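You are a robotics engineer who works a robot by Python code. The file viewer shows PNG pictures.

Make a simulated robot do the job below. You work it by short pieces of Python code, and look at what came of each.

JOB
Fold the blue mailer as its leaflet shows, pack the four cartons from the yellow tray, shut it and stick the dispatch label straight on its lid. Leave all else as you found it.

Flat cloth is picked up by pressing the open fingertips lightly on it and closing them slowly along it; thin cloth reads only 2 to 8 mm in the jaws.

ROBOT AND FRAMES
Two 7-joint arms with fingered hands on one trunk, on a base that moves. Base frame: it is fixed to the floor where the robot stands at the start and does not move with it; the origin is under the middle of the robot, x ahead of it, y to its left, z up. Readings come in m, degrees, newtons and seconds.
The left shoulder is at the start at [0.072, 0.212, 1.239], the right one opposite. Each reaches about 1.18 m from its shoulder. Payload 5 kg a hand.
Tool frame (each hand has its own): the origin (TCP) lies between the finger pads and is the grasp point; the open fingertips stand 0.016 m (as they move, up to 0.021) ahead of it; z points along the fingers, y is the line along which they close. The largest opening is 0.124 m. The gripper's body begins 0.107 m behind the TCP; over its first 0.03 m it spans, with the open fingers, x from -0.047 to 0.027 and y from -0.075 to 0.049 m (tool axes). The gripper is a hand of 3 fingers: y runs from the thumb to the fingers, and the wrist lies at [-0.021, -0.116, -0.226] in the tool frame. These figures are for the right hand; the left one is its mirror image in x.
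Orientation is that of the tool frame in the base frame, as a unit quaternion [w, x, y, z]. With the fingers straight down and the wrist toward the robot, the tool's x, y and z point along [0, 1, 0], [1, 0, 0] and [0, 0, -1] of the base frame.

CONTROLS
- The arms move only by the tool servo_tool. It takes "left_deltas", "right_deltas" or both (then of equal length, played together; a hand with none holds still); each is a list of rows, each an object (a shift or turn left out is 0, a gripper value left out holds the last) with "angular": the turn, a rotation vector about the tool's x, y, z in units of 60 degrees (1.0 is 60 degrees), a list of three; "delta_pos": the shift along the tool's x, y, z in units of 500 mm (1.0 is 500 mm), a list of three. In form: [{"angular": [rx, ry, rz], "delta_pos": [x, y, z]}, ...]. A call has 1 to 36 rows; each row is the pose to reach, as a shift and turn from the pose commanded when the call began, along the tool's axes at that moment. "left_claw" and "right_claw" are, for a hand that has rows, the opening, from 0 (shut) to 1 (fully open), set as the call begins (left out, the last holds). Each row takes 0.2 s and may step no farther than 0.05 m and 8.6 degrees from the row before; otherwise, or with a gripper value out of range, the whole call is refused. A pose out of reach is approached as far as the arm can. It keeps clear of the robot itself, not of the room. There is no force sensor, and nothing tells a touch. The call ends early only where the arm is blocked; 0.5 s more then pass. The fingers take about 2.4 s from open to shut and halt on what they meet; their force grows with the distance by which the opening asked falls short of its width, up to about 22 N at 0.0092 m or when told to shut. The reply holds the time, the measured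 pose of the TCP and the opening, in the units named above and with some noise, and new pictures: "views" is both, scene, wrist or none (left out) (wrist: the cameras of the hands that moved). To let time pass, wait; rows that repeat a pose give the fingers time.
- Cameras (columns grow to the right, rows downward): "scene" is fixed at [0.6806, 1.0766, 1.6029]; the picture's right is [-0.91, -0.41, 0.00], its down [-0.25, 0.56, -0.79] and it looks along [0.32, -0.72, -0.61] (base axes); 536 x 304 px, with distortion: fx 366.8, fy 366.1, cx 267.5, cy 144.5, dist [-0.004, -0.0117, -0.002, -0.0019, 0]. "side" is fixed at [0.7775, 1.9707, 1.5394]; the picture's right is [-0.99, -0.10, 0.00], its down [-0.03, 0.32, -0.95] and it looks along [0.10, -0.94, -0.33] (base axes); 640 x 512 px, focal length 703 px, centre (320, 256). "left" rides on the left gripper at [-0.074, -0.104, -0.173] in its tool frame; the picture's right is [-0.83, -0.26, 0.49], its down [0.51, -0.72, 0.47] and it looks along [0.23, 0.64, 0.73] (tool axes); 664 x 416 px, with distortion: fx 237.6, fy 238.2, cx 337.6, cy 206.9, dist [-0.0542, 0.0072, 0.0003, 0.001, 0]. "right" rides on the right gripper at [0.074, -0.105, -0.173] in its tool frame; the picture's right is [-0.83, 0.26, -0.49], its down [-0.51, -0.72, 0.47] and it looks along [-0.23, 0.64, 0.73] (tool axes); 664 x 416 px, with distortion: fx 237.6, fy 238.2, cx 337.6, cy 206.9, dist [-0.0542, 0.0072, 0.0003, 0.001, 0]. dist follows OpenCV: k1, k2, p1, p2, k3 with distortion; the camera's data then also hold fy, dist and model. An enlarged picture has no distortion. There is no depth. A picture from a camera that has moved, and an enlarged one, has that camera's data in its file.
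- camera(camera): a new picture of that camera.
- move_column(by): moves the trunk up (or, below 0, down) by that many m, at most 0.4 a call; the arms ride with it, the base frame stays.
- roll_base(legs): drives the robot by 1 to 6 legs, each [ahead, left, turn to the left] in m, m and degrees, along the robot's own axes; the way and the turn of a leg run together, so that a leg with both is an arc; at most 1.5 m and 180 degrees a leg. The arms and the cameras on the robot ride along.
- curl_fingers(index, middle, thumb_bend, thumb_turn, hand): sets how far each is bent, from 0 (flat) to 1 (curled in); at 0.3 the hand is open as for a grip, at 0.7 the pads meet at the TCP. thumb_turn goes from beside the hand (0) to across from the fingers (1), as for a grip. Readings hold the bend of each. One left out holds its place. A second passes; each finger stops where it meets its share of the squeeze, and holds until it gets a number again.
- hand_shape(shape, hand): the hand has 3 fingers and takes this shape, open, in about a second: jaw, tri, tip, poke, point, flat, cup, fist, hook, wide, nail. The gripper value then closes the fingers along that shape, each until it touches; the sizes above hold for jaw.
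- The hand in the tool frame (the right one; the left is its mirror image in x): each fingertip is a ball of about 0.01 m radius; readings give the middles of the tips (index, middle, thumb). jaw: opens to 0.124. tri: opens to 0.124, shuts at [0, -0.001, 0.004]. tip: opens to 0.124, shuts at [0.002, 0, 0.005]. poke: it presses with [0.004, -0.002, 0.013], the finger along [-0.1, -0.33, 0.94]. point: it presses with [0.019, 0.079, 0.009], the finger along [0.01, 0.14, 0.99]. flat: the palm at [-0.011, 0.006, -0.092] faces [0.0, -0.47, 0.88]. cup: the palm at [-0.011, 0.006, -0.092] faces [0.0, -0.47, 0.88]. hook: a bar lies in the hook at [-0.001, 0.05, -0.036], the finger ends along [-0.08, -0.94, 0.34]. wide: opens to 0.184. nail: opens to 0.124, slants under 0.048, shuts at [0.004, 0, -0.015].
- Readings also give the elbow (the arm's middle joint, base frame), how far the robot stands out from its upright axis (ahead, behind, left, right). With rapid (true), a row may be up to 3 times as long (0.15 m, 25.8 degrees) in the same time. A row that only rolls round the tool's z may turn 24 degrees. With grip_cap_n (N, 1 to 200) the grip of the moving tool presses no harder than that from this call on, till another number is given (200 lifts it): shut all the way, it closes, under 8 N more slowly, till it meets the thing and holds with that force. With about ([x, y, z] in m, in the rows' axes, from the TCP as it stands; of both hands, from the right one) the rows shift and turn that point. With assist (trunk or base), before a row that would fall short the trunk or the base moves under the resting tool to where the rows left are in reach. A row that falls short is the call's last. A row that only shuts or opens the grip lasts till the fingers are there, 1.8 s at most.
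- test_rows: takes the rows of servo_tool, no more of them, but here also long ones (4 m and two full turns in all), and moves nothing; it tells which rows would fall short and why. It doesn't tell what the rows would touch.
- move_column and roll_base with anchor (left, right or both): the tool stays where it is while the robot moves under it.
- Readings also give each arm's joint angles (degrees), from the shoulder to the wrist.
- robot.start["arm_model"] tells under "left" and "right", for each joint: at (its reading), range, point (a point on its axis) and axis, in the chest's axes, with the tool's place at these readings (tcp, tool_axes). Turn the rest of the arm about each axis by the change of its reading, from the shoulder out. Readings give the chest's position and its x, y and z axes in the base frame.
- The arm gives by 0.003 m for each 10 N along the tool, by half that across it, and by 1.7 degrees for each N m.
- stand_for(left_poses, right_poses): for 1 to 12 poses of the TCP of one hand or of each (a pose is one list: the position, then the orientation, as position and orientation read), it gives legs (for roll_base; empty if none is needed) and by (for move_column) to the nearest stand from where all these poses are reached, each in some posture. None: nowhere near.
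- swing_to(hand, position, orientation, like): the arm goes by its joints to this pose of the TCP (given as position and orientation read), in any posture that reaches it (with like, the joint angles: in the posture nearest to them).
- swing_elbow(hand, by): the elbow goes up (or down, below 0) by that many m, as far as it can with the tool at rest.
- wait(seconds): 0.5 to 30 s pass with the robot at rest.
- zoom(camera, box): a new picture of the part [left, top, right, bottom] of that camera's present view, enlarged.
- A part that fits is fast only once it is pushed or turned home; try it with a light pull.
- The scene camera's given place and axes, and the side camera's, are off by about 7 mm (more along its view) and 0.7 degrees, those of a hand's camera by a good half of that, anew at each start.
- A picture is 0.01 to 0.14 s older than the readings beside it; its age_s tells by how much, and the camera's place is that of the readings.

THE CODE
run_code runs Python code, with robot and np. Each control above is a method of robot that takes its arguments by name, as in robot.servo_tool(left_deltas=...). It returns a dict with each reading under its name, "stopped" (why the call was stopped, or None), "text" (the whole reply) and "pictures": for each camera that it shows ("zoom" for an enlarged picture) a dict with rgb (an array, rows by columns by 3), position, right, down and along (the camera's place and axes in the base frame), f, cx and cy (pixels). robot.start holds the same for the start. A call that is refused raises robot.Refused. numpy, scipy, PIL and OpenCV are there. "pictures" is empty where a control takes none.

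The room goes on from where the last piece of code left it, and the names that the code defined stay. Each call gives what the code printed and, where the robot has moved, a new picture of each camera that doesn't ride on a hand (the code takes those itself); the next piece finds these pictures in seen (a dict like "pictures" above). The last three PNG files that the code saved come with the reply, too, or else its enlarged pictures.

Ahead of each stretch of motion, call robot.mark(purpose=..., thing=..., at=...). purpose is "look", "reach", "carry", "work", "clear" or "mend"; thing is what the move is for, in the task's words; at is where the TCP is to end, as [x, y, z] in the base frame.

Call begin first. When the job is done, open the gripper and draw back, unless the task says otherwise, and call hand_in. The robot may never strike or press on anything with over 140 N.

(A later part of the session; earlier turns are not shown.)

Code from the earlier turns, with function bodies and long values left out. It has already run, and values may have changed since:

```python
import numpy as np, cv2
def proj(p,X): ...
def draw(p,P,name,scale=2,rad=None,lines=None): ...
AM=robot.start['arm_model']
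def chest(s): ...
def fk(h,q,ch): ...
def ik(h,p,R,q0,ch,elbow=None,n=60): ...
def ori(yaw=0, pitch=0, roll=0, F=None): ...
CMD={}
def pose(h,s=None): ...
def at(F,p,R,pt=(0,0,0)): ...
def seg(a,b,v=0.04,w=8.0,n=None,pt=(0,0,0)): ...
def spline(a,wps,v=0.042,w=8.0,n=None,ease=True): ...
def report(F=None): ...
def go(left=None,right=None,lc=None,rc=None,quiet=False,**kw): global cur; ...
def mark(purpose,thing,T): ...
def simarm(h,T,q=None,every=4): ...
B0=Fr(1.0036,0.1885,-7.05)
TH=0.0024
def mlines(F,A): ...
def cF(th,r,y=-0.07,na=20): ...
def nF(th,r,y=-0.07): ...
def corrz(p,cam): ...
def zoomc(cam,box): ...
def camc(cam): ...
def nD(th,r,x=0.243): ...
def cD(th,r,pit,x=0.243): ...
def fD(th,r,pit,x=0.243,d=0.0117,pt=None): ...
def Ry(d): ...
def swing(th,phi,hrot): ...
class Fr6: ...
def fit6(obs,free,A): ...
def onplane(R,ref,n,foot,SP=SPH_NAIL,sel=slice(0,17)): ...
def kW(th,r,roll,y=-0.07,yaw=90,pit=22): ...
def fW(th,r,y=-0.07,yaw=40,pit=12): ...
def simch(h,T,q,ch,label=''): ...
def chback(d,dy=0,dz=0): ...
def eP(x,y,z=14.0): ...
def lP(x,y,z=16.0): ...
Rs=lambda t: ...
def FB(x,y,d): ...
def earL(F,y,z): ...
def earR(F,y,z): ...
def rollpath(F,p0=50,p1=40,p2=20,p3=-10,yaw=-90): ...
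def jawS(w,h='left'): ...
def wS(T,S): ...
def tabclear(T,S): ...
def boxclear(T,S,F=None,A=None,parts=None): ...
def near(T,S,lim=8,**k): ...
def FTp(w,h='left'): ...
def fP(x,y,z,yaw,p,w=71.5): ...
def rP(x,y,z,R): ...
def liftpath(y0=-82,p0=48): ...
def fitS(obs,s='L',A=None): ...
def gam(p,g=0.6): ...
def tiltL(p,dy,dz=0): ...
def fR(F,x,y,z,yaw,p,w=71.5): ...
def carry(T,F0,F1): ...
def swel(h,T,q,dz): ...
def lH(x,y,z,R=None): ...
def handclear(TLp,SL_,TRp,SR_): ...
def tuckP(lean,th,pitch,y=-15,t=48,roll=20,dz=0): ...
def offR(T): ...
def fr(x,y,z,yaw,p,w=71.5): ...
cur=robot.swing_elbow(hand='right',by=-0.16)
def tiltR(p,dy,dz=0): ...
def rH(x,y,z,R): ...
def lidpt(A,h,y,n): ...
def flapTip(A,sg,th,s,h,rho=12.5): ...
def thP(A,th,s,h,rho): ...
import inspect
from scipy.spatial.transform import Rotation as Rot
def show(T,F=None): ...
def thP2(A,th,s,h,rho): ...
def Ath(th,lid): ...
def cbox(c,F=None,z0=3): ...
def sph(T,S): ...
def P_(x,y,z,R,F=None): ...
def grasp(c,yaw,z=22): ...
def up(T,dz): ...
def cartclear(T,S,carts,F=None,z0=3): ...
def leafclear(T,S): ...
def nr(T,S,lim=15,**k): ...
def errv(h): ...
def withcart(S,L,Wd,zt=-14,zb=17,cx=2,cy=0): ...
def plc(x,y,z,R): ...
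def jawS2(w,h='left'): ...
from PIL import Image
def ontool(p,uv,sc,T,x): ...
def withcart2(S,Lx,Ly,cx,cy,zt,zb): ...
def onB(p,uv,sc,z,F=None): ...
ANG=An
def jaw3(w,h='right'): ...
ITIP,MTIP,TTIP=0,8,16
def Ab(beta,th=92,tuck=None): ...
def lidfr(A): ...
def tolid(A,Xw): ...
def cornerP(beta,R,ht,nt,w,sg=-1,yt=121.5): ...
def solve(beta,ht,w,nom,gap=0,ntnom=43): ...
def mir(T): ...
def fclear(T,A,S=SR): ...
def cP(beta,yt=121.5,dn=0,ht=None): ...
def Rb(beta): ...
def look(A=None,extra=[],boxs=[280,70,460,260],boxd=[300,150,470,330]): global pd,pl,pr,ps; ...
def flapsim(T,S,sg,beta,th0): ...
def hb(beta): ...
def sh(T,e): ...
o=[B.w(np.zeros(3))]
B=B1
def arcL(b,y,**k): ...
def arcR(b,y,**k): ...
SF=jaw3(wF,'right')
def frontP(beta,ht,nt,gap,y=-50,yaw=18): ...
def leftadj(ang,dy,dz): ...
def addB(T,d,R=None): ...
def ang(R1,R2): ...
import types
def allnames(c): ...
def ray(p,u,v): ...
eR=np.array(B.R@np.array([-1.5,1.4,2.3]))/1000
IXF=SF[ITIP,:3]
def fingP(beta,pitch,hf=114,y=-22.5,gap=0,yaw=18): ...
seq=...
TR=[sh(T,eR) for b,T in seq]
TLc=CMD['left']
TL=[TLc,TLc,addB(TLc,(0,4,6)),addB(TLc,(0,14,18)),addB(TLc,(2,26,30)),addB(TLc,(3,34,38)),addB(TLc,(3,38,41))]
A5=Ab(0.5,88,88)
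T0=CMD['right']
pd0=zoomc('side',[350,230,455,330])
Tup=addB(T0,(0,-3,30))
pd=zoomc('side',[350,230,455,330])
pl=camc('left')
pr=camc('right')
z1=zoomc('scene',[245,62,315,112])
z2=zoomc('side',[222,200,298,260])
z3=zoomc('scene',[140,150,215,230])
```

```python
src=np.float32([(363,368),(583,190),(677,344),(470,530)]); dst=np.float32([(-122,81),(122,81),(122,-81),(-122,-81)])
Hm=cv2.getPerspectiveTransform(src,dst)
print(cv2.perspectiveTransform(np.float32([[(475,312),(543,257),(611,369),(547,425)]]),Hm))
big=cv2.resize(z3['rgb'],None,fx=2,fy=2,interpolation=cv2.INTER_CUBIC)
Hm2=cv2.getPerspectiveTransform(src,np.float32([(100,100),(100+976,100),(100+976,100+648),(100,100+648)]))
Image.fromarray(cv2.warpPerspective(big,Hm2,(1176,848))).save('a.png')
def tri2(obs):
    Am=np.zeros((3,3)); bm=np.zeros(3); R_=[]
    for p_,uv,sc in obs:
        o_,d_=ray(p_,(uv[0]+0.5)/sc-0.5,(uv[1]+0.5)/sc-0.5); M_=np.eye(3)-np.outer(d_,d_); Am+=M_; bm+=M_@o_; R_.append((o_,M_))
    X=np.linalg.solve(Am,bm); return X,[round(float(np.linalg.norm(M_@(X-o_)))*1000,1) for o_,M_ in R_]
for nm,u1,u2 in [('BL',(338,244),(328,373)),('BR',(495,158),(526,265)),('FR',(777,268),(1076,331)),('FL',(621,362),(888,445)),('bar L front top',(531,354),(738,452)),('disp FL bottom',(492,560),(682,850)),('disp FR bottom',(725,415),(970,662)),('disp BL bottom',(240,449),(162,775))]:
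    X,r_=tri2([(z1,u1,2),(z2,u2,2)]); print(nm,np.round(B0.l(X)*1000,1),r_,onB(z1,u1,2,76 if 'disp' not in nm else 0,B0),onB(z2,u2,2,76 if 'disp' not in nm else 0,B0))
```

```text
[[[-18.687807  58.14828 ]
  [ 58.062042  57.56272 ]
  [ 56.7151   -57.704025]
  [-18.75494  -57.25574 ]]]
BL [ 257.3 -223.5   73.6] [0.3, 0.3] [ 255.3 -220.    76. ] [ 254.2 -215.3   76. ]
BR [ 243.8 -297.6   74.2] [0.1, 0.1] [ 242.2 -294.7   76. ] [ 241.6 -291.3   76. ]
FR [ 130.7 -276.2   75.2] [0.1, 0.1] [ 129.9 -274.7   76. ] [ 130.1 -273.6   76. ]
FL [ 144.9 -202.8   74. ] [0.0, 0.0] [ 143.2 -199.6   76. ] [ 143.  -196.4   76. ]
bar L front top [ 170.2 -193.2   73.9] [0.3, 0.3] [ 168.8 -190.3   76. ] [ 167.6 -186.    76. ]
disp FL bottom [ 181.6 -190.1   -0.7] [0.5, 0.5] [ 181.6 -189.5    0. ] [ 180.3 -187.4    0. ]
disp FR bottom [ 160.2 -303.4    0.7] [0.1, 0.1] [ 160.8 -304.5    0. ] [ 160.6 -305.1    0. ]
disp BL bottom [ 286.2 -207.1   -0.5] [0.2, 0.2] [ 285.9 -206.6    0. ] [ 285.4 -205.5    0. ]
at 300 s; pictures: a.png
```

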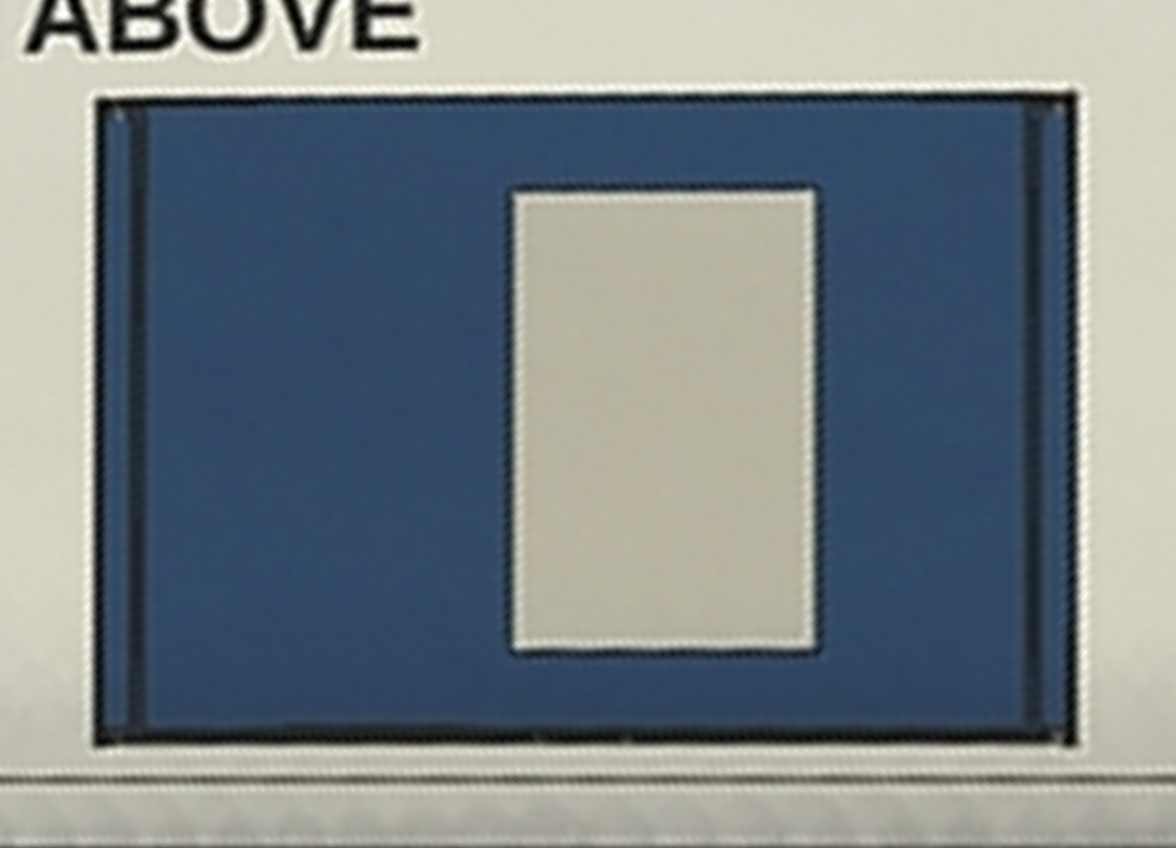

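```python
LF=FB(137.8,-239.5,-10.6)   # label frame: origin under the front edge's middle
def labP(al,z,p,y=0.0,F=None): 
    F=F or LF
    return (F.w(np.array([al,y,z])/1000),ori(0,p,0,F))
GL=labP(13,76.3,62)
T0=CMD['right']
W=[P_(-70,-110,140,ori(15,15,0)),P_(0,-235,150,ori(0,32,0)),labP(-150,120,50),labP(-50,82,61),GL]
TR=spline(T0,W,v=0.04)
simarm('right',TR,every=2)
for bx in (-278,-150,-80):
    Fp=FB(bx,96.8,3.67)
    W2=[labP(0,110,62),labP(-80,150,62,y=60),labP(-52,150,62,y=-19.5,F=Fp),labP(-48,124,62,y=-19.5,F=Fp)]
    print('box x',bx); simarm('right',TR+spline(GL,W2,v=0.04),every=3)
```

```text
0 [ 73.  52. -48. 134.  41. -78.  45.] 0.0 elbow [-0.66 -0.42  0.19] fore [-0.55 -0.19  0.27]
2 [ 65.  63. -42. 138.  34. -66.  50.] 0.0 elbow [-0.73 -0.48  0.22] fore [-0.59 -0.26  0.28]
4 [ 58.  69. -38. 134.  22. -57.  58.] 0.0 elbow [-0.77 -0.5   0.24] fore [-0.6  -0.29  0.27]
6 [ 55.  67. -36. 128.  11. -54.  64.] 0.0 elbow [-0.77 -0.49  0.22] fore [-0.59 -0.3   0.25]
8 [ 57.  60. -36. 119.   3. -51.  64.] 0.0 elbow [-0.75 -0.46  0.18] fore [-0.54 -0.3   0.22]
10 [ 60.  51. -36. 107.  -6. -46.  64.] 0.0 elbow [-0.7  -0.42  0.14] fore [-0.48 -0.28  0.18]
12 [ 63.  42. -34.  94. -18. -41.  67.] 0.0 elbow [-0.66 -0.36  0.11] fore [-0.42 -0.26  0.15]
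14 [ 63.  31. -28.  77. -41. -26.  78.] 0.0 elbow [-0.62 -0.29  0.07] fore [-0.37 -0.24  0.1 ]
16 [ 69.  17. -13.  56. -84. -11. 105.] 0.0 elbow [-0.56 -0.2   0.07] fore [-0.3  -0.21  0.08]
17 [ 72.  18. -17.  50. -97. -12. 121.] 0.0 elbow [-0.55 -0.2   0.09] fore [-0.28 -0.21  0.08]
box x -278
0 [ 73.  52. -48. 134.  41. -78.  45.] 0.0 elbow [-0.66 -0.42  0.19] fore [-0.55 -0.19  0.27]
3 [ 61.  67. -40. 137.  29. -61.  54.] 0.0 elbow [-0.76 -0.49  0.23] fore [-0.6  -0.28  0.28]
6 [ 55.  67. -36. 128.  11. -54.  64.] 0.0 elbow [-0.77 -0.49  0.22] fore [-0.59 -0.3   0.25]
9 [ 58.  56. -36. 113.  -1. -49.  64.] 0.0 elbow [-0.72 -0.44  0.16] fore [-0.51 -0.29  0.2 ]
12 [ 63.  42. -34.  94. -18. -41.  67.] 0.0 elbow [-0.66 -0.36  0.11] fore [-0.42 -0.26  0.15]
15 [ 64.  23. -19.  67. -61. -17.  88.] 0.0 elbow [-0.6  -0.24  0.06] fore [-0.33 -0.22  0.08]
18 [ 71.  15.  -8.  54. -89.  -7. 104.] 0.0 elbow [-0.55 -0.18  0.08] fore [-0.28 -0.2   0.09]
21 [ 65.  24. -23.  76. -44. -25.  73.] 0.0 elbow [-0.59 -0.24  0.06] fore [-0.34 -0.19  0.12]
24 [ 57.  27. -26.  95. -39. -35.  68.] 0.0 elbow [-0.65 -0.26  0.03] fore [-0.42 -0.16  0.1 ]
27 [ 47.  29. -28. 113. -39. -43.  64.] 0.0 elbow [-0.72 -0.27 -0.  ] fore [-0.51 -0.13  0.09]
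30 [ 38.  29. -32. 128. -43. -49.  61.] 0.0 elbow [-0.78 -0.27 -0.02] fore [-0.61 -0.1   0.08]
33 [ 32.  29. -35. 136. -47. -51.  59.] 0.0 elbow [-0.83 -0.27 -0.04] fore [-0.67 -0.08  0.08]
36 [ 29.  29. -36. 135. -50. -48.  63.] 0.0 elbow [-0.85 -0.27 -0.04] fore [-0.69 -0.09  0.06]
box x -150
0 [ 73.  52. -48. 134.  41. -78.  45.] 0.0 elbow [-0.66 -0.42  0.19] fore [-0.55 -0.19  0.27]
3 [ 61.  67. -40. 137.  29. -61.  54.] 0.0 elbow [-0.76 -0.49  0.23] fore [-0.6  -0.28  0.28]
6 [ 55.  67. -36. 128.  11. -54.  64.] 0.0 elbow [-0.77 -0.49  0.22] fore [-0.59 -0.3   0.25]
9 [ 58.  56. -36. 113.  -1. -49.  64.] 0.0 elbow [-0.72 -0.44  0.16] fore [-0.51 -0.29  0.2 ]
12 [ 63.  42. -34.  94. -18. -41.  67.] 0.0 elbow [-0.66 -0.36  0.11] fore [-0.42 -0.26  0.15]
15 [ 64.  23. -19.  67. -61. -17.  88.] 0.0 elbow [-0.6  -0.24  0.06] fore [-0.33 -0.22  0.08]
18 [ 71.  15.  -8.  54. -89.  -7. 104.] 0.0 elbow [-0.55 -0.18  0.08] fore [-0.28 -0.2   0.09]
21 [ 65.  24. -23.  76. -44. -25.  73.] 0.0 elbow [-0.59 -0.24  0.06] fore [-0.34 -0.19  0.12]
24 [ 58.  26. -26.  94. -39. -34.  68.] 0.0 elbow [-0.65 -0.26  0.03] fore [-0.41 -0.15  0.1 ]
27 [ 50.  26. -30. 111. -39. -42.  64.] 0.0 elbow [-0.7  -0.25 -0.  ] fore [-0.5  -0.11  0.09]
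30 [ 45.  25. -34. 120. -41. -46.  61.] 0.0 elbow [-0.73 -0.25 -0.02] fore [-0.56 -0.08  0.08]
33 [ 42.  25. -35. 120. -44. -43.  63.] 0.0 elbow [-0.75 -0.25 -0.03] fore [-0.57 -0.08  0.07]
box x -80
0 [ 73.  52. -48. 134.  41. -78.  45.] 0.0 elbow [-0.66 -0.42  0.19] fore [-0.55 -0.19  0.27]
3 [ 61.  67. -40. 137.  29. -61.  54.] 0.0 elbow [-0.76 -0.49  0.23] fore [-0.6  -0.28  0.28]
6 [ 55.  67. -36. 128.  11. -54.  64.] 0.0 elbow [-0.77 -0.49  0.22] fore [-0.59 -0.3   0.25]
9 [ 58.  56. -36. 113.  -1. -49.  64.] 0.0 elbow [-0.72 -0.44  0.16] fore [-0.51 -0.29  0.2 ]
12 [ 63.  42. -34.  94. -18. -41.  67.] 0.0 elbow [-0.66 -0.36  0.11] fore [-0.42 -0.26  0.15]
15 [ 64.  23. -19.  67. -61. -17.  88.] 0.0 elbow [-0.6  -0.24  0.06] fore [-0.33 -0.22  0.08]
18 [ 71.  15.  -8.  54. -89.  -8. 105.] 0.0 elbow [-0.55 -0.18  0.08] fore [-0.28 -0.2   0.09]
21 [ 66.  24. -23.  76. -45. -25.  73.] 0.0 elbow [-0.59 -0.24  0.06] fore [-0.34 -0.19  0.12]
24 [ 59.  25. -27.  92. -40. -33.  68.] 0.0 elbow [-0.64 -0.25  0.03] fore [-0.4  -0.15  0.11]
27 [ 53.  24. -31. 106. -39. -40.  64.] 0.0 elbow [-0.67 -0.24  0.  ] fore [-0.47 -0.1   0.09]
30 [ 50.  23. -34. 112. -39. -42.  62.] 0.0 elbow [-0.69 -0.23 -0.01] fore [-0.51 -0.07  0.09]
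32 [ 48.  23. -34. 110. -42. -39.  64.] 0.0 elbow [-0.7  -0.23 -0.02] fore [-0.51 -0.07  0.07]
at 300 s; pictures: none, as the robot has not moved
```

```python
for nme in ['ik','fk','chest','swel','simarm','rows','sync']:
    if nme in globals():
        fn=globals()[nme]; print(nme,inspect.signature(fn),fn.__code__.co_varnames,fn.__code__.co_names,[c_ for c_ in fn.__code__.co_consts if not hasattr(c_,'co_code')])
qR=np.array(cur['right_joint angles']) if 'right_joint angles' in cur else None
print([k for k in cur.keys()])
```

```text
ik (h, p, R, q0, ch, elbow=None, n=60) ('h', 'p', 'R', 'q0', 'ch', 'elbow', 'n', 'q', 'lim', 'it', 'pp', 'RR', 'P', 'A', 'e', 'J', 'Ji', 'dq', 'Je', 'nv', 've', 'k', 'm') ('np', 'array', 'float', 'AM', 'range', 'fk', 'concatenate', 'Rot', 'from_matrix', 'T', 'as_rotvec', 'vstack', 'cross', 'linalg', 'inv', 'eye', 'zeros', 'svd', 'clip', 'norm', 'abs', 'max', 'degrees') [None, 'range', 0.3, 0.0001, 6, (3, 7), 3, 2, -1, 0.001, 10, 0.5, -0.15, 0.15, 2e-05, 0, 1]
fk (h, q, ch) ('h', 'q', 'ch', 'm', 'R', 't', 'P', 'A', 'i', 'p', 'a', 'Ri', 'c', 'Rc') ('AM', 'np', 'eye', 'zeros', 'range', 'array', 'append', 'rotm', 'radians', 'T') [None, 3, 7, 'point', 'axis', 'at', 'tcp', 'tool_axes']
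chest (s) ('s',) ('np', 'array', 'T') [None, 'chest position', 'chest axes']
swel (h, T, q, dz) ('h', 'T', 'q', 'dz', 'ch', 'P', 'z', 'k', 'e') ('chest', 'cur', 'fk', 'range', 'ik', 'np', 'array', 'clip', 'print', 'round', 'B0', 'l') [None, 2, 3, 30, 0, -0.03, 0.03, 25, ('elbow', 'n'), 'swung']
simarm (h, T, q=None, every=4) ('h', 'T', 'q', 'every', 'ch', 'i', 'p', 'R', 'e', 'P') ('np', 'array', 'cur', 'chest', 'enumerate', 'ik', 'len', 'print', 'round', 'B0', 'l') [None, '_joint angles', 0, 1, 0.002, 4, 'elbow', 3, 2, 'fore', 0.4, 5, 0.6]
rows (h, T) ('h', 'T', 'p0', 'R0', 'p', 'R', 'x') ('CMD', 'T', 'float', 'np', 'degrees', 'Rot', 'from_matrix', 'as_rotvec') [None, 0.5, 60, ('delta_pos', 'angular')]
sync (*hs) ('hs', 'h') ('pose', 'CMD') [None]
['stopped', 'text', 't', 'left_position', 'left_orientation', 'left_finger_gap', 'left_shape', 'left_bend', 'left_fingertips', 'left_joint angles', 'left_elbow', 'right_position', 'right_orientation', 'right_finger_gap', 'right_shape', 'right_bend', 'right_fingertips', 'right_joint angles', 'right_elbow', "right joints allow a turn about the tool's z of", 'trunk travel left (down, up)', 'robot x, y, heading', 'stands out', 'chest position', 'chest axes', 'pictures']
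at 300 s; pictures: none, as the robot has not moved
```

```python
print(cur['trunk travel left (down, up)'],cur['stands out'])
ch=chest(cur); qR=np.array(cur['right_joint angles'])
rr_=fk('right',qR,ch); print([np.shape(x) for x in rr_]); print(np.round([B0.l(x) for x in rr_[2]],3))
r0=ik('right',CMD['right'][0],CMD['right'][1],qR,ch); print(r0)
def armclear(h,q):
    P=fk(h,q,ch)[2]; el=B0.l(P[3]); wr=B0.l(P[5]); L=np.linalg.norm(el-wr); best=(9,0)
    for s,r in [(0,.056),(.05,.05),(.10,.062),(.14,.072),(.18,.075),(.22,.070),(.26,.058),(.32,.05),(L,.066)]:
        X=wr+(el-wr)*s/L; d=np.hypot(max(-0.368-X[0],0),max(X[2],0))-r
        best=min(best,(d,s))
    return round(best[0]*1000),round(best[1],2)
rng=np.random.default_rng(0); sols=[]
lim=np.array(AM['right']['range'])
for k in range(150):
    q0=np.array([70,30,-40,60,0,0,0])+rng.uniform(-1,1,7)*[20,25,70,20,160,60,170]
    q,e_=ik('right',GL[0],GL[1],np.clip(q0,lim[:,0]+2,lim[:,1]-2),ch)[:2]
    if e_<0.001: sols.append(q)
sols.sort(key=lambda q:(q[5]>0,fk('right',q,ch)[2][3][2]))
last=None
for q in sols:
    el=B0.l(fk('right',q,ch)[2][3])
    if last is None or abs(el[2]-last)>0.018:
        print(np.round(q),np.round(el,2),armclear('right',q)); last=el[2]
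```

```text
[-0.434, 0.129] [0.733, 0.26, 0.685, 0.645]
[(3,), (3, 3), (7, 3), (7, 3)]
[[-0.891  0.027  0.39 ]
 [-0.893 -0.057  0.39 ]
 [-0.825 -0.165  0.325]
 [-0.637 -0.402  0.177]
 [-0.558 -0.286  0.217]
 [-0.462 -0.022  0.324]
 [-0.427 -0.008  0.284]]
(array([ 73.99307003,  49.01362385, -50.05773762, 132.41658125,
        41.53337373, -80.46032801,  44.7576957 ]), np.float64(1.8720116989908125e-05), array([[ 0.1222428 ,  0.3248724 ,  1.239686  ],
       [ 0.11086797,  0.24195081,  1.239686  ],
       [ 0.1641675 ,  0.12526489,  1.1753651 ],
       [ 0.32173013, -0.13323358,  1.02785188],
       [ 0.41467354, -0.02831021,  1.06812468],
       [ 0.54364959,  0.22080945,  1.17512677],
       [ 0.57994961,  0.23032437,  1.13495736]]))
[  72.    7.    9.   50.  160.   -4. -161.] [-0.54 -0.12  0.08] (4, 0.18)
[  76.   -4.   35.   50.   90.  -15. -117.] [-0.51 -0.05  0.1 ] (12, 0.18)
[ 75.  24. -32.  50. -83. -19. 121.] [-0.54 -0.24  0.12] (19, 0.14)
[ 79.  28. -46.  50. -74. -25. 124.] [-0.54 -0.26  0.14] (24, 0)
[ 82.  31. -56.  50. -68. -29. 127.] [-0.53 -0.28  0.16] (24, 0)
[ 86.  32. -65.  50. -64. -32. 130.] [-0.53 -0.29  0.18] (24, 0)
[ 90.  33. -76.  50. -58. -36. 133.] [-0.52 -0.3   0.21] (24, 0)
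[ 94.  34. -85.  50. -54. -38. 136.] [-0.51 -0.3   0.23] (24, 0)
[ 102.   33. -104.   50.  -44.  -44.  143.] [-0.49 -0.3   0.27] (24, 0)
[ 114.   27. -140.   50.  -26.  -52.  159.] [-0.46 -0.26  0.34] (24, 0)
[ 72.   7.   8.  50. -14.   4.  14.] [-0.54 -0.13  0.08] (4, 0.18)
[ 73.  19. -20.  50.  86.  14. -60.] [-0.55 -0.21  0.1 ] (12, 0.18)
[ 76.  25. -35.  50.  99.  20. -59.] [-0.54 -0.24  0.12] (21, 0.14)
[ 83.  31. -59.  50. 113.  30. -52.] [-0.53 -0.28  0.17] (24, 0)
[ 88.  33. -70.  50. 119.  34. -49.] [-0.52 -0.29  0.19] (24, 0)
[ 97.  34. -93.  50. 130.  41. -41.] [-0.51 -0.3   0.24] (24, 0)
[ 116.   24. -147.   50.  158.   53.  -18.] [-0.45 -0.24  0.35] (24, 0)
at 300 s; pictures: none, as the robot has not moved
```

```python
qG=ik('right',GL[0],GL[1],np.array([88,32,-70,50,-61,-34,131.]),ch)[0]
PRE=labP(-60,100,60)
qP=ik('right',PRE[0],PRE[1],qG,ch)[0]; print(np.round(qG),np.round(qP))
S24=jaw3(24,'right')
Aclosed=Ab(0,88,88)
for t_ in np.linspace(0,1,11):
    q=qR+(qP-qR)*t_; pp,RR,P,_=fk('right',q,ch)
    Sx=wS((pp,RR),S24); zmin=min(B0.l(x)[2]-r_ for x,r_ in zip(Sx,S24[:,3]))
    print(round(t_,1),np.round(B0.l(pp)*1000),'elbow',np.round(B0.l(P[3]),2),armclear('right',q),round(zmin*1000),nr((pp,RR),S24,40,A=Aclosed).get('lid'))
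def simarm2(h,T,q,every=2):
    for i,(p_,R_) in enumerate(T):
        q,e_,P=ik(h,p_,R_,q,ch)
        if i%every==0 or i==len(T)-1 or e_>0.002: print(i,np.round(q),round(e_,3),'elbow',np.round(B0.l(P[3]),2),armclear(h,q))
    return q
W2=[labP(5,105,62),labP(-80,150,62,y=40),labP(-120,165,62,y=-100,F=B),labP(-55,150,62,y=-19.5,F=B),labP(-48,124,62,y=-19.5,F=B)]
W2=[labP(5,105,62),labP(-100,150,62,y=50),labP(20,165,62,y=-150,F=B),labP(-48,155,62,y=-19.5,F=B),labP(-48,124,62,y=-19.5,F=B)]
simarm2('right',seg(PRE,GL,v=0.02)+spline(GL,W2,v=0.04),qP)
```

```text
[ 88.  33. -70.  50. -61. -34. 131.] [ 83.  43. -68.  73. -45. -40. 113.]
Traceback (most recent call last):
  File "code143", line 20, in nr
    def nr(T,S,lim=15,**k): return {a:(float(b[0]),b[1]) for a,b in near(T,S,lim,**k).items()}
                                                                    ~~~~^^^^^^^^^^^^^
  File "code92", line 26, in near
    def near(T,S,lim=8,**k): return {a:b for a,b in boxclear(T,S,**k).items() if b[0]<lim}
                                                    ~~~~~~~~^^^^^^^^^
  File "code92", line 19, in boxclear
    F=B if F is None else F; A=ANG if A is None else A; M=frames(A); P=F.l(wS(T,S)); out={}
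                                                          ~~~~~~^^^
  File "code27", line 9, in frames
    M['F']=Hm([0,1,0],A['F'],(-79.5,0));M['K']=Hm([0,-1,0],A['K'],(79.5,0))
           ~~^^^^^^^^^^^^^^^^^^^^^^^^^^
TypeError: 'numpy.ndarray' object is not callable
at 300 s; pictures: none, as the robot has not moved
```

```python
def Hm(axis,deg,pt):
    R_=Rot.from_rotvec(np.array(axis,float)*np.radians(deg)).as_matrix(); c_=np.array([pt[0]/1000,pt[1]/1000,TH])
    M_=np.eye(4); M_[:3,:3]=R_; M_[:3,3]=c_-R_@c_; return M_
used=set()
for nme,fn in list(globals().items()):
    if isinstance(fn,types.FunctionType) and fn.__code__.co_filename.startswith('code') and int(fn.__code__.co_filename[4:])<131: used|=allnames(fn.__code__)
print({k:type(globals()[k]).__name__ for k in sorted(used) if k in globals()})
print(lidfr(dict(ANG,K=87.5,lid=180-87.5-126))[0])
for t_ in np.linspace(0,1,11):
    q=qR+(qP-qR)*t_; pp,RR,P,_=fk('right',q,ch)
    Sx=wS((pp,RR),S24); zmin=min(B0.l(x)[2]-r_ for x,r_ in zip(Sx,S24[:,3]))
    print(round(t_,1),np.round(B0.l(pp)*1000),'elbow',np.round(B0.l(P[3]),2),armclear('right',q),round(zmin*1000),nr((pp,RR),S24,40,A=Aclosed).get('lid'))
def simarm2(h,T,q,every=2):
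    for i,(p_,R_) in enumerate(T):
        q,e_,P=ik(h,p_,R_,q,ch)
        if i%every==0 or i==len(T)-1 or e_>0.002: print(i,np.round(q),round(e_,3),'elbow',np.round(B0.l(P[3]),2),armclear(h,q))
    return q
W2=[labP(5,105,62),labP(-100,150,62,y=50),labP(20,165,62,y=-150,F=B),labP(-48,155,62,y=-19.5,F=B),labP(-48,124,62,y=-19.5,F=B)]
simarm2('right',seg(PRE,GL,v=0.02)+spline(GL,W2,v=0.04),qP)
```

```text
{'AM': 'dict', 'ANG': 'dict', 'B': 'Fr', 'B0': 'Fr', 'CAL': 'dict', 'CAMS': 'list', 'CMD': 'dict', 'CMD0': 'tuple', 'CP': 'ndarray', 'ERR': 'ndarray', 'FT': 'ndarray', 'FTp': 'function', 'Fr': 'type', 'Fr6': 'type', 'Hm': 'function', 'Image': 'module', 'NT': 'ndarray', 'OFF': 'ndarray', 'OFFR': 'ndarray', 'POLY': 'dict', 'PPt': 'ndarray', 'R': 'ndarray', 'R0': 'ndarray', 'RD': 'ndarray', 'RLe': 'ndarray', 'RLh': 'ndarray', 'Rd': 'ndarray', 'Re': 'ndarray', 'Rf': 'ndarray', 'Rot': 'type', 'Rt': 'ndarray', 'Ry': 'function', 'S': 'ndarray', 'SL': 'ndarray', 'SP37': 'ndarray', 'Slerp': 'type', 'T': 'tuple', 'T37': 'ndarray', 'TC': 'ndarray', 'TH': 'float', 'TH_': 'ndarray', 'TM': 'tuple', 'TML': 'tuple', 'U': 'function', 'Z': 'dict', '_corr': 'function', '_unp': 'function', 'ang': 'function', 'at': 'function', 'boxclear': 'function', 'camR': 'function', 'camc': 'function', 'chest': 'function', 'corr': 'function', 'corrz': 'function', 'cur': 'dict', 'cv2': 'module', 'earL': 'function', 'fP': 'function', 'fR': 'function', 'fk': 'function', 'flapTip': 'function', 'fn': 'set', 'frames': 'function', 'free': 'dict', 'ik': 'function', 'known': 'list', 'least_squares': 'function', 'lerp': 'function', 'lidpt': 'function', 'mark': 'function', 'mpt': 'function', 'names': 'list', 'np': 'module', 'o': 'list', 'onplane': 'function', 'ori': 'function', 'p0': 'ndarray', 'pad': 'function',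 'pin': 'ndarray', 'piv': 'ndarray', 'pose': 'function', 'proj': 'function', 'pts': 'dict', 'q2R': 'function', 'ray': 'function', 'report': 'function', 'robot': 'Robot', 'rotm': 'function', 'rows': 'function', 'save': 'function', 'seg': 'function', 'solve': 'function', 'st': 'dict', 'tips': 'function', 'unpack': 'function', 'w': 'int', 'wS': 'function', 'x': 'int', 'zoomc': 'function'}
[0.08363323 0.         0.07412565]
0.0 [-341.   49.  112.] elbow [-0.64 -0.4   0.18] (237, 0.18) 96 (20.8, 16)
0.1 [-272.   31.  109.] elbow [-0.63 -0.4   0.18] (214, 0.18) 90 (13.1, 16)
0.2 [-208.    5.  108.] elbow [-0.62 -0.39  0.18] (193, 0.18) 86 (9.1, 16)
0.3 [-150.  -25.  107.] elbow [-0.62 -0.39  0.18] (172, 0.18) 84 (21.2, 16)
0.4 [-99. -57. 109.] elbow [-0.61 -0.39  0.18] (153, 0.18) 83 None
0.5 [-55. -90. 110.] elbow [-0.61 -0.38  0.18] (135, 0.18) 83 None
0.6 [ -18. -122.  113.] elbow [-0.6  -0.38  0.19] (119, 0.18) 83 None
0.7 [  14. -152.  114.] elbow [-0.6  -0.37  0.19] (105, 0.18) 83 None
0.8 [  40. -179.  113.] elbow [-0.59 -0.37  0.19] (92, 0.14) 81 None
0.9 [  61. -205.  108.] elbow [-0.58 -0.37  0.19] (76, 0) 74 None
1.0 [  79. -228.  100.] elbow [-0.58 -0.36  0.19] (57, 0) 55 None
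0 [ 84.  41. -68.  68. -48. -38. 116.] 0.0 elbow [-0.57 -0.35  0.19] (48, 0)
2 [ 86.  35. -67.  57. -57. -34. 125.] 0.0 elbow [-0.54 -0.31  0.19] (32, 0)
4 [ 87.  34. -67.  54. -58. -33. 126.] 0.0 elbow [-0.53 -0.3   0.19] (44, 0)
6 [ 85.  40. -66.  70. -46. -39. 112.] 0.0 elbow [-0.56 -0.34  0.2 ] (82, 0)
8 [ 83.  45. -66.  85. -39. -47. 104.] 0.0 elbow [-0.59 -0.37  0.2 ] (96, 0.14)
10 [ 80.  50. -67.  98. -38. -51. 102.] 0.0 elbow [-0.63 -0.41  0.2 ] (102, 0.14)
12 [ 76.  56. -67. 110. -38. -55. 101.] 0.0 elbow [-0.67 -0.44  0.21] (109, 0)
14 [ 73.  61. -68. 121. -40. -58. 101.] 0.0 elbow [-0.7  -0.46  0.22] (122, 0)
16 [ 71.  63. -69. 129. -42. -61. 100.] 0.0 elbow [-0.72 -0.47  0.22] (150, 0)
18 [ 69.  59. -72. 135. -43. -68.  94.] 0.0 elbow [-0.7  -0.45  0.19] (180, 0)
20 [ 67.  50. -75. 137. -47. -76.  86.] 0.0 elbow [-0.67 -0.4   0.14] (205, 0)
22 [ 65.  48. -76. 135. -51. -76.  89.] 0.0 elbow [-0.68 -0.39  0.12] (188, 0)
at 300 s; pictures: none, as the robot has not moved
```

```python
def Hm(axis,deg,pt):
    R_=Rot.from_rotvec(np.array(axis,float)*np.radians(deg)).as_matrix(); c_=np.array([pt[0]/1000,pt[1]/1000,TH/2])
    M_=np.eye(4); M_[:3,:3]=R_; M_[:3,3]=c_-R_@c_; return M_
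print(lidfr(dict(ANG,K=87.5,lid=180-87.5-126))[0])
T0=CMD['right']
TR=spline(T0,[addB(T0,(8,-8,22),ori(17,8,0)),addB(T0,(40,-45,45),ori(14,13,0))],v=0.03)
q1=simarm2('right',TR,qR)
for t_ in np.linspace(0,1,11):
    q=q1+(qP-q1)*t_; pp,RR,P,_=fk('right',q,ch)
    Sx=wS((pp,RR),S24); zmin=min(B0.l(x_)[2]-r_ for x_,r_ in zip(Sx,S24[:,3]))
    print(round(t_,1),np.round(B0.l(pp)*1000),'elbow',np.round(B0.l(P[3]),2),armclear('right',q),round(zmin*1000),nr((pp,RR),S24,60,A=Aclosed).get('lid'))
```

```text
[0.08266241 0.         0.073631  ]
0 [ 75.  49. -49. 133.  42. -81.  45.] 0.0 elbow [-0.64 -0.41  0.18] (244, 0.18)
2 [ 75.  52. -46. 132.  41. -77.  45.] 0.0 elbow [-0.65 -0.42  0.2 ] (257, 0.18)
3 [ 74.  53. -46. 131.  41. -76.  45.] 0.0 elbow [-0.65 -0.43  0.2 ] (257, 0.18)
0.0 [-297.    4.  158.] elbow [-0.65 -0.43  0.2 ] (257, 0.18) 139 None
0.1 [-234.  -17.  155.] elbow [-0.65 -0.42  0.2 ] (234, 0.18) 134 (59.2, 16)
0.2 [-177.  -42.  151.] elbow [-0.64 -0.41  0.2 ] (212, 0.18) 128 None
0.3 [-126.  -70.  147.] elbow [-0.63 -0.41  0.19] (190, 0.18) 122 None
0.4 [-81. -99. 144.] elbow [-0.62 -0.4   0.19] (169, 0.18) 117 None
0.5 [ -43. -127.  140.] elbow [-0.62 -0.4   0.19] (150, 0.18) 112 None
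0.6 [  -9. -152.  136.] elbow [-0.61 -0.39  0.19] (131, 0.18) 106 None
0.7 [  19. -175.  131.] elbow [-0.6  -0.38  0.19] (114, 0.18) 100 None
0.8 [  42. -196.  123.] elbow [-0.59 -0.38  0.19] (99, 0.14) 91 None
0.9 [  62. -213.  113.] elbow [-0.59 -0.37  0.19] (80, 0) 78 None
1.0 [  79. -228.  100.] elbow [-0.58 -0.36  0.19] (57, 0) 55 None
at 300 s; pictures: none, as the robot has not moved
```

```python
def quat(R_):
    x_=Rot.from_matrix(R_).as_quat(); return [float(x_[3]),float(x_[0]),float(x_[1]),float(x_[2])]
mark('reach','dispatch label',GL)
go(None,TR,rc=0.25,quiet=True)
res_=robot.swing_to(hand='right',position=[float(v_) for v_ in PRE[0]],orientation=quat(PRE[1]),like=[float(v_) for v_ in qP])
cur=res_; CMD['right']=PRE
print(res_['stopped']); print(report(B0))
pr=camc('right')
LAB=np.array([LF.w(np.array(v_)/1000) for v_ in [(0,38,74.3),(115,38,74.3),(115,-38,74.3),(0,-38,74.3),(0,38,74.3)]])
draw(pr,o,'c.png',scale=2,lines=[LAB])
zr=zoomc('right',[270,150,430,290]); draw(zr,o,'b.png',scale=2,lines=[LAB])
```

```text
None
left tcp [-283.5  226.7  149.2] err [-0.9  2.   0.9] 0.3 gap 0.0669 [0.49, 0.49, 0.48, 1.0] q [ 67  56 -45 124  62 -37   7] elbow(B0) [-0.68  0.75  0.18]
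   tips [[-265.2, 191.5, 167.6], [-247.1, 205.2, 167.4], [-306.3, 256.3, 123.1]] tool [[-7.8, 42.8, 4.4], [14.9, 43.2, 4.9], [0.7, -45.5, 2.9]]
right tcp [  78.2 -228.1   98.8] err [-0.6  0.3 -1.2] 0.2 gap 0.0311 [0.6, 0.6, 0.6, 1.0] q [ 83  43 -67  73 -45 -40 113] elbow(B0) [-0.58 -0.36  0.19]
   tips [[95.6, -223.3, 118.1], [91.4, -246.5, 118.5], [68.1, -226.4, 74.3]] tool [[8.0, 24.8, 4.5], [-15.6, 25.2, 4.4], [-0.2, -26.4, 3.3]]
t 305.0 chest [-0.908  0.155  0.399] stopped None
None
at 305 s; pictures: scene, side, c.png, b.png
```

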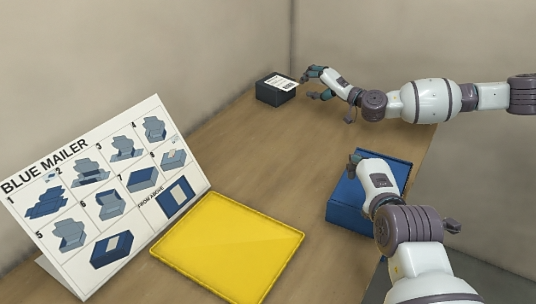

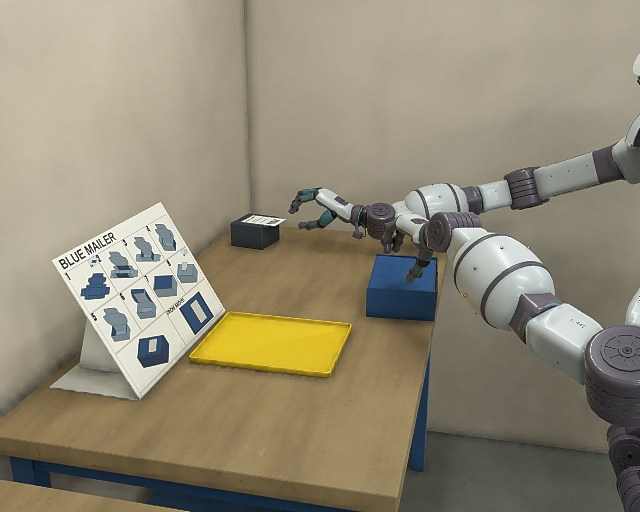

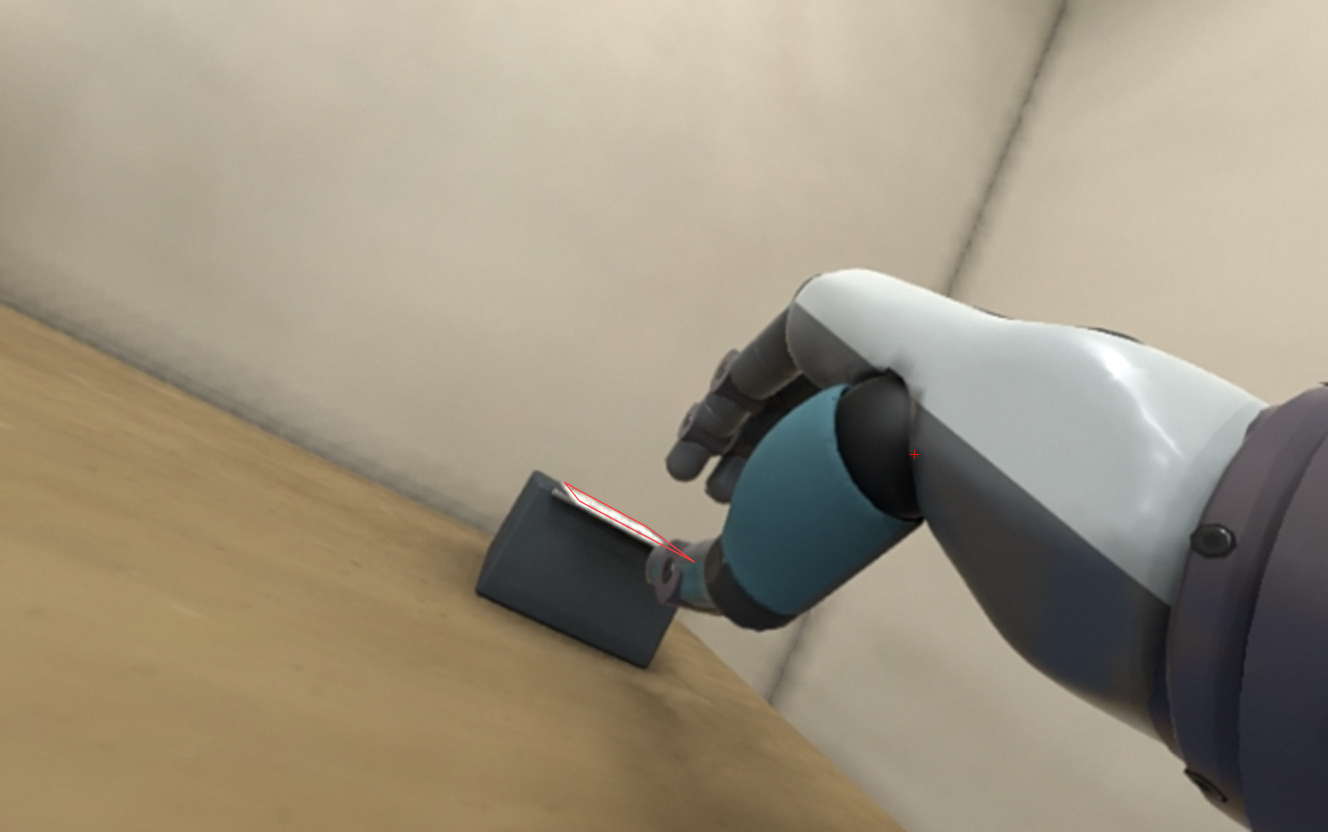

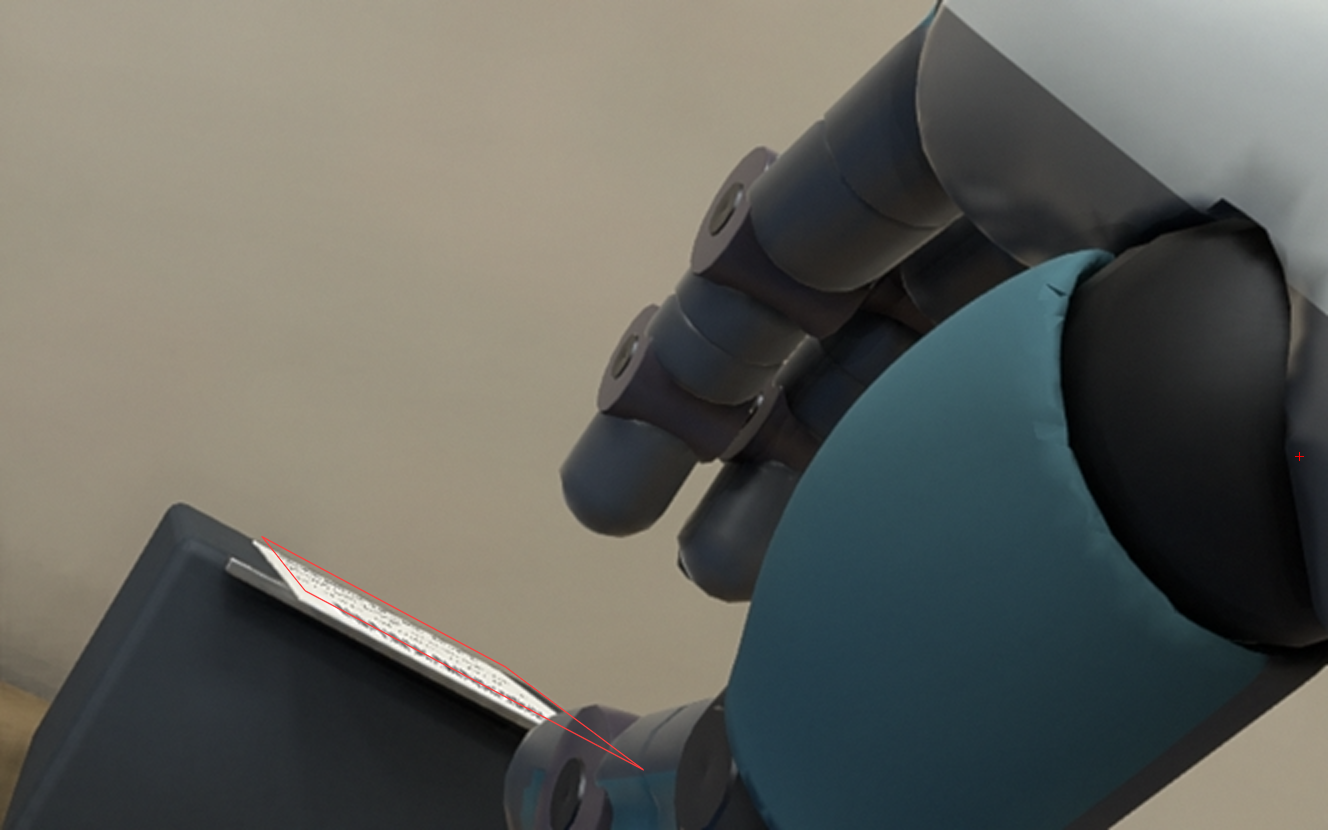

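```python
za=zoomc('scene',[290,55,410,135]); zb=zoomc('side',[280,175,400,260])
Tn=pose('right'); Sx=wS(Tn,S24)
def circ(p_,name,idx):
    im_=cv2.resize(p_['rgb'],None,fx=2,fy=2,interpolation=cv2.INTER_CUBIC).copy()
    for i in idx:
        X=Sx[i]; u_=(proj(p_,X)[0]+0.5)*2-0.5; rr=2*p_['f']*S24[i,3]/((X-p_['position'])@p_['along'])
        cv2.circle(im_,(int(u_[0]),int(u_[1])),int(rr),(255,255,0),1,cv2.LINE_AA)
    Image.fromarray(im_).save(name)
circ(za,'a.png',[0,8,16,28,29]); circ(zb,'b.png',[0,8,16,28,29])
print(np.round([B0.l(Sx[i])*1000 for i in (28,29)]))
```

```text
[[-175. -201.  111.]
 [-118. -116.   94.]]
at 305 s; pictures: a.png, b.png
```

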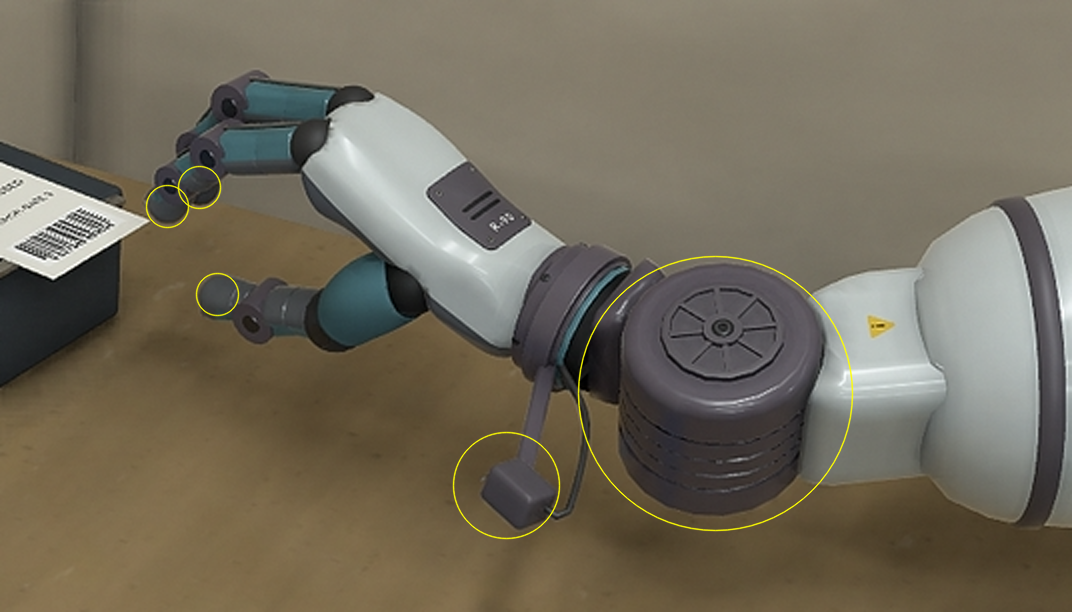

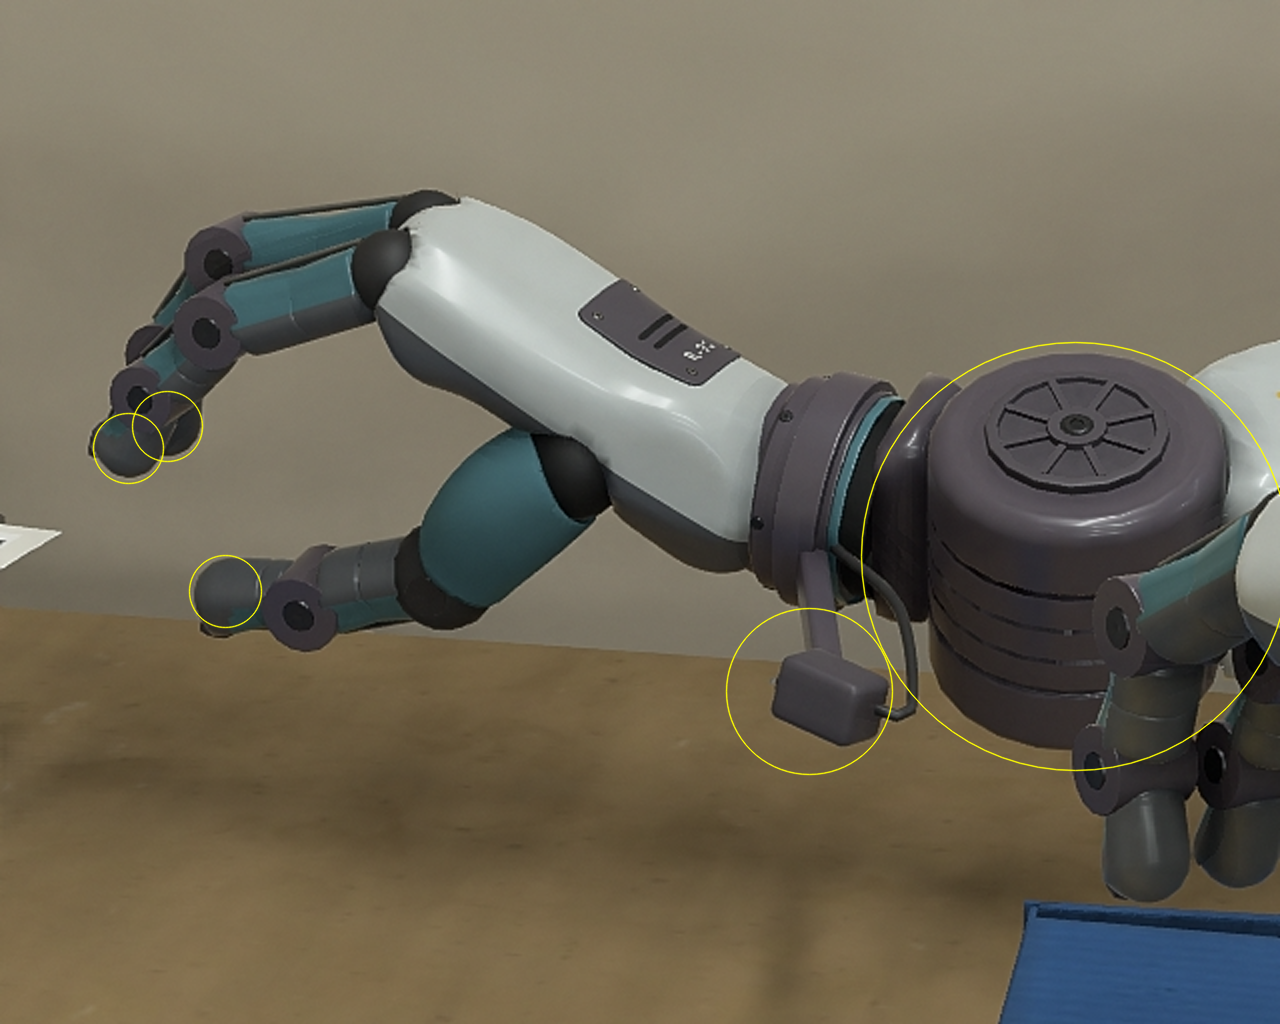

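```python
GL=labP(13.3,76,63)
TR=[labP(-46,90,61),labP(-28,80.5,62.5),labP(-8,76.5,63),labP(6,76,63),GL]
simarm2('right',TR,np.array(cur['right_joint angles']))
mark('reach','dispatch label',GL)
go(None,TR,quiet=True)
print(report(LF))
pr=camc('right'); zr=zoomc('right',[270,150,430,290]); draw(zr,o,'c.png',scale=2,lines=[LAB])
za=zoomc('scene',[255,55,335,110]); zb=zoomc('side',[235,180,325,255])
draw(za,o,'a.png',scale=2); draw(zb,o,'b.png',scale=2)
```

```text
0 [ 83.  41. -67.  68. -50. -38. 117.] 0.0 elbow [-0.57 -0.35  0.19] (42, 0)
2 [ 85.  35. -67.  56. -61. -35. 128.] 0.0 elbow [-0.54 -0.31  0.18] (20, 0)
4 [ 87.  32. -68.  50. -65. -33. 132.] 0.0 elbow [-0.52 -0.29  0.19] (19, 0)
left tcp [-499.8  380.6  149. ] err [-1.1  1.6  0.7] 0.2 gap 0.0669 [0.49, 0.49, 0.48, 1.0] q [ 67  55 -45 124  62 -37   7] elbow(B0) [-0.68  0.75  0.18]
   tips [[-475.3, 349.3, 167.3], [-460.1, 366.1, 167.1], [-527.8, 405.5, 123.0]] tool [[-7.8, 42.8, 4.4], [14.9, 43.2, 4.9], [0.7, -45.5, 2.9]]
right tcp [11.9  0.5 76.6] err [-1.4  0.5  0.6] 0.1 gap 0.0311 [0.6, 0.6, 0.6, 1.0] q [ 87  33 -68  50 -63 -34 132] elbow(B0) [-0.52 -0.29  0.19]
   tips [[27.2, 8.6, 96.7], [27.3, -15.0, 97.1], [2.9, 0.3, 51.6]] tool [[8.0, 24.8, 4.5], [-15.6, 25.2, 4.4], [-0.2, -26.4, 3.3]]
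t 306.5 chest [-0.908  0.155  0.399] stopped None
None
at 306 s; pictures: scene, side, c.png, a.png, b.png
```

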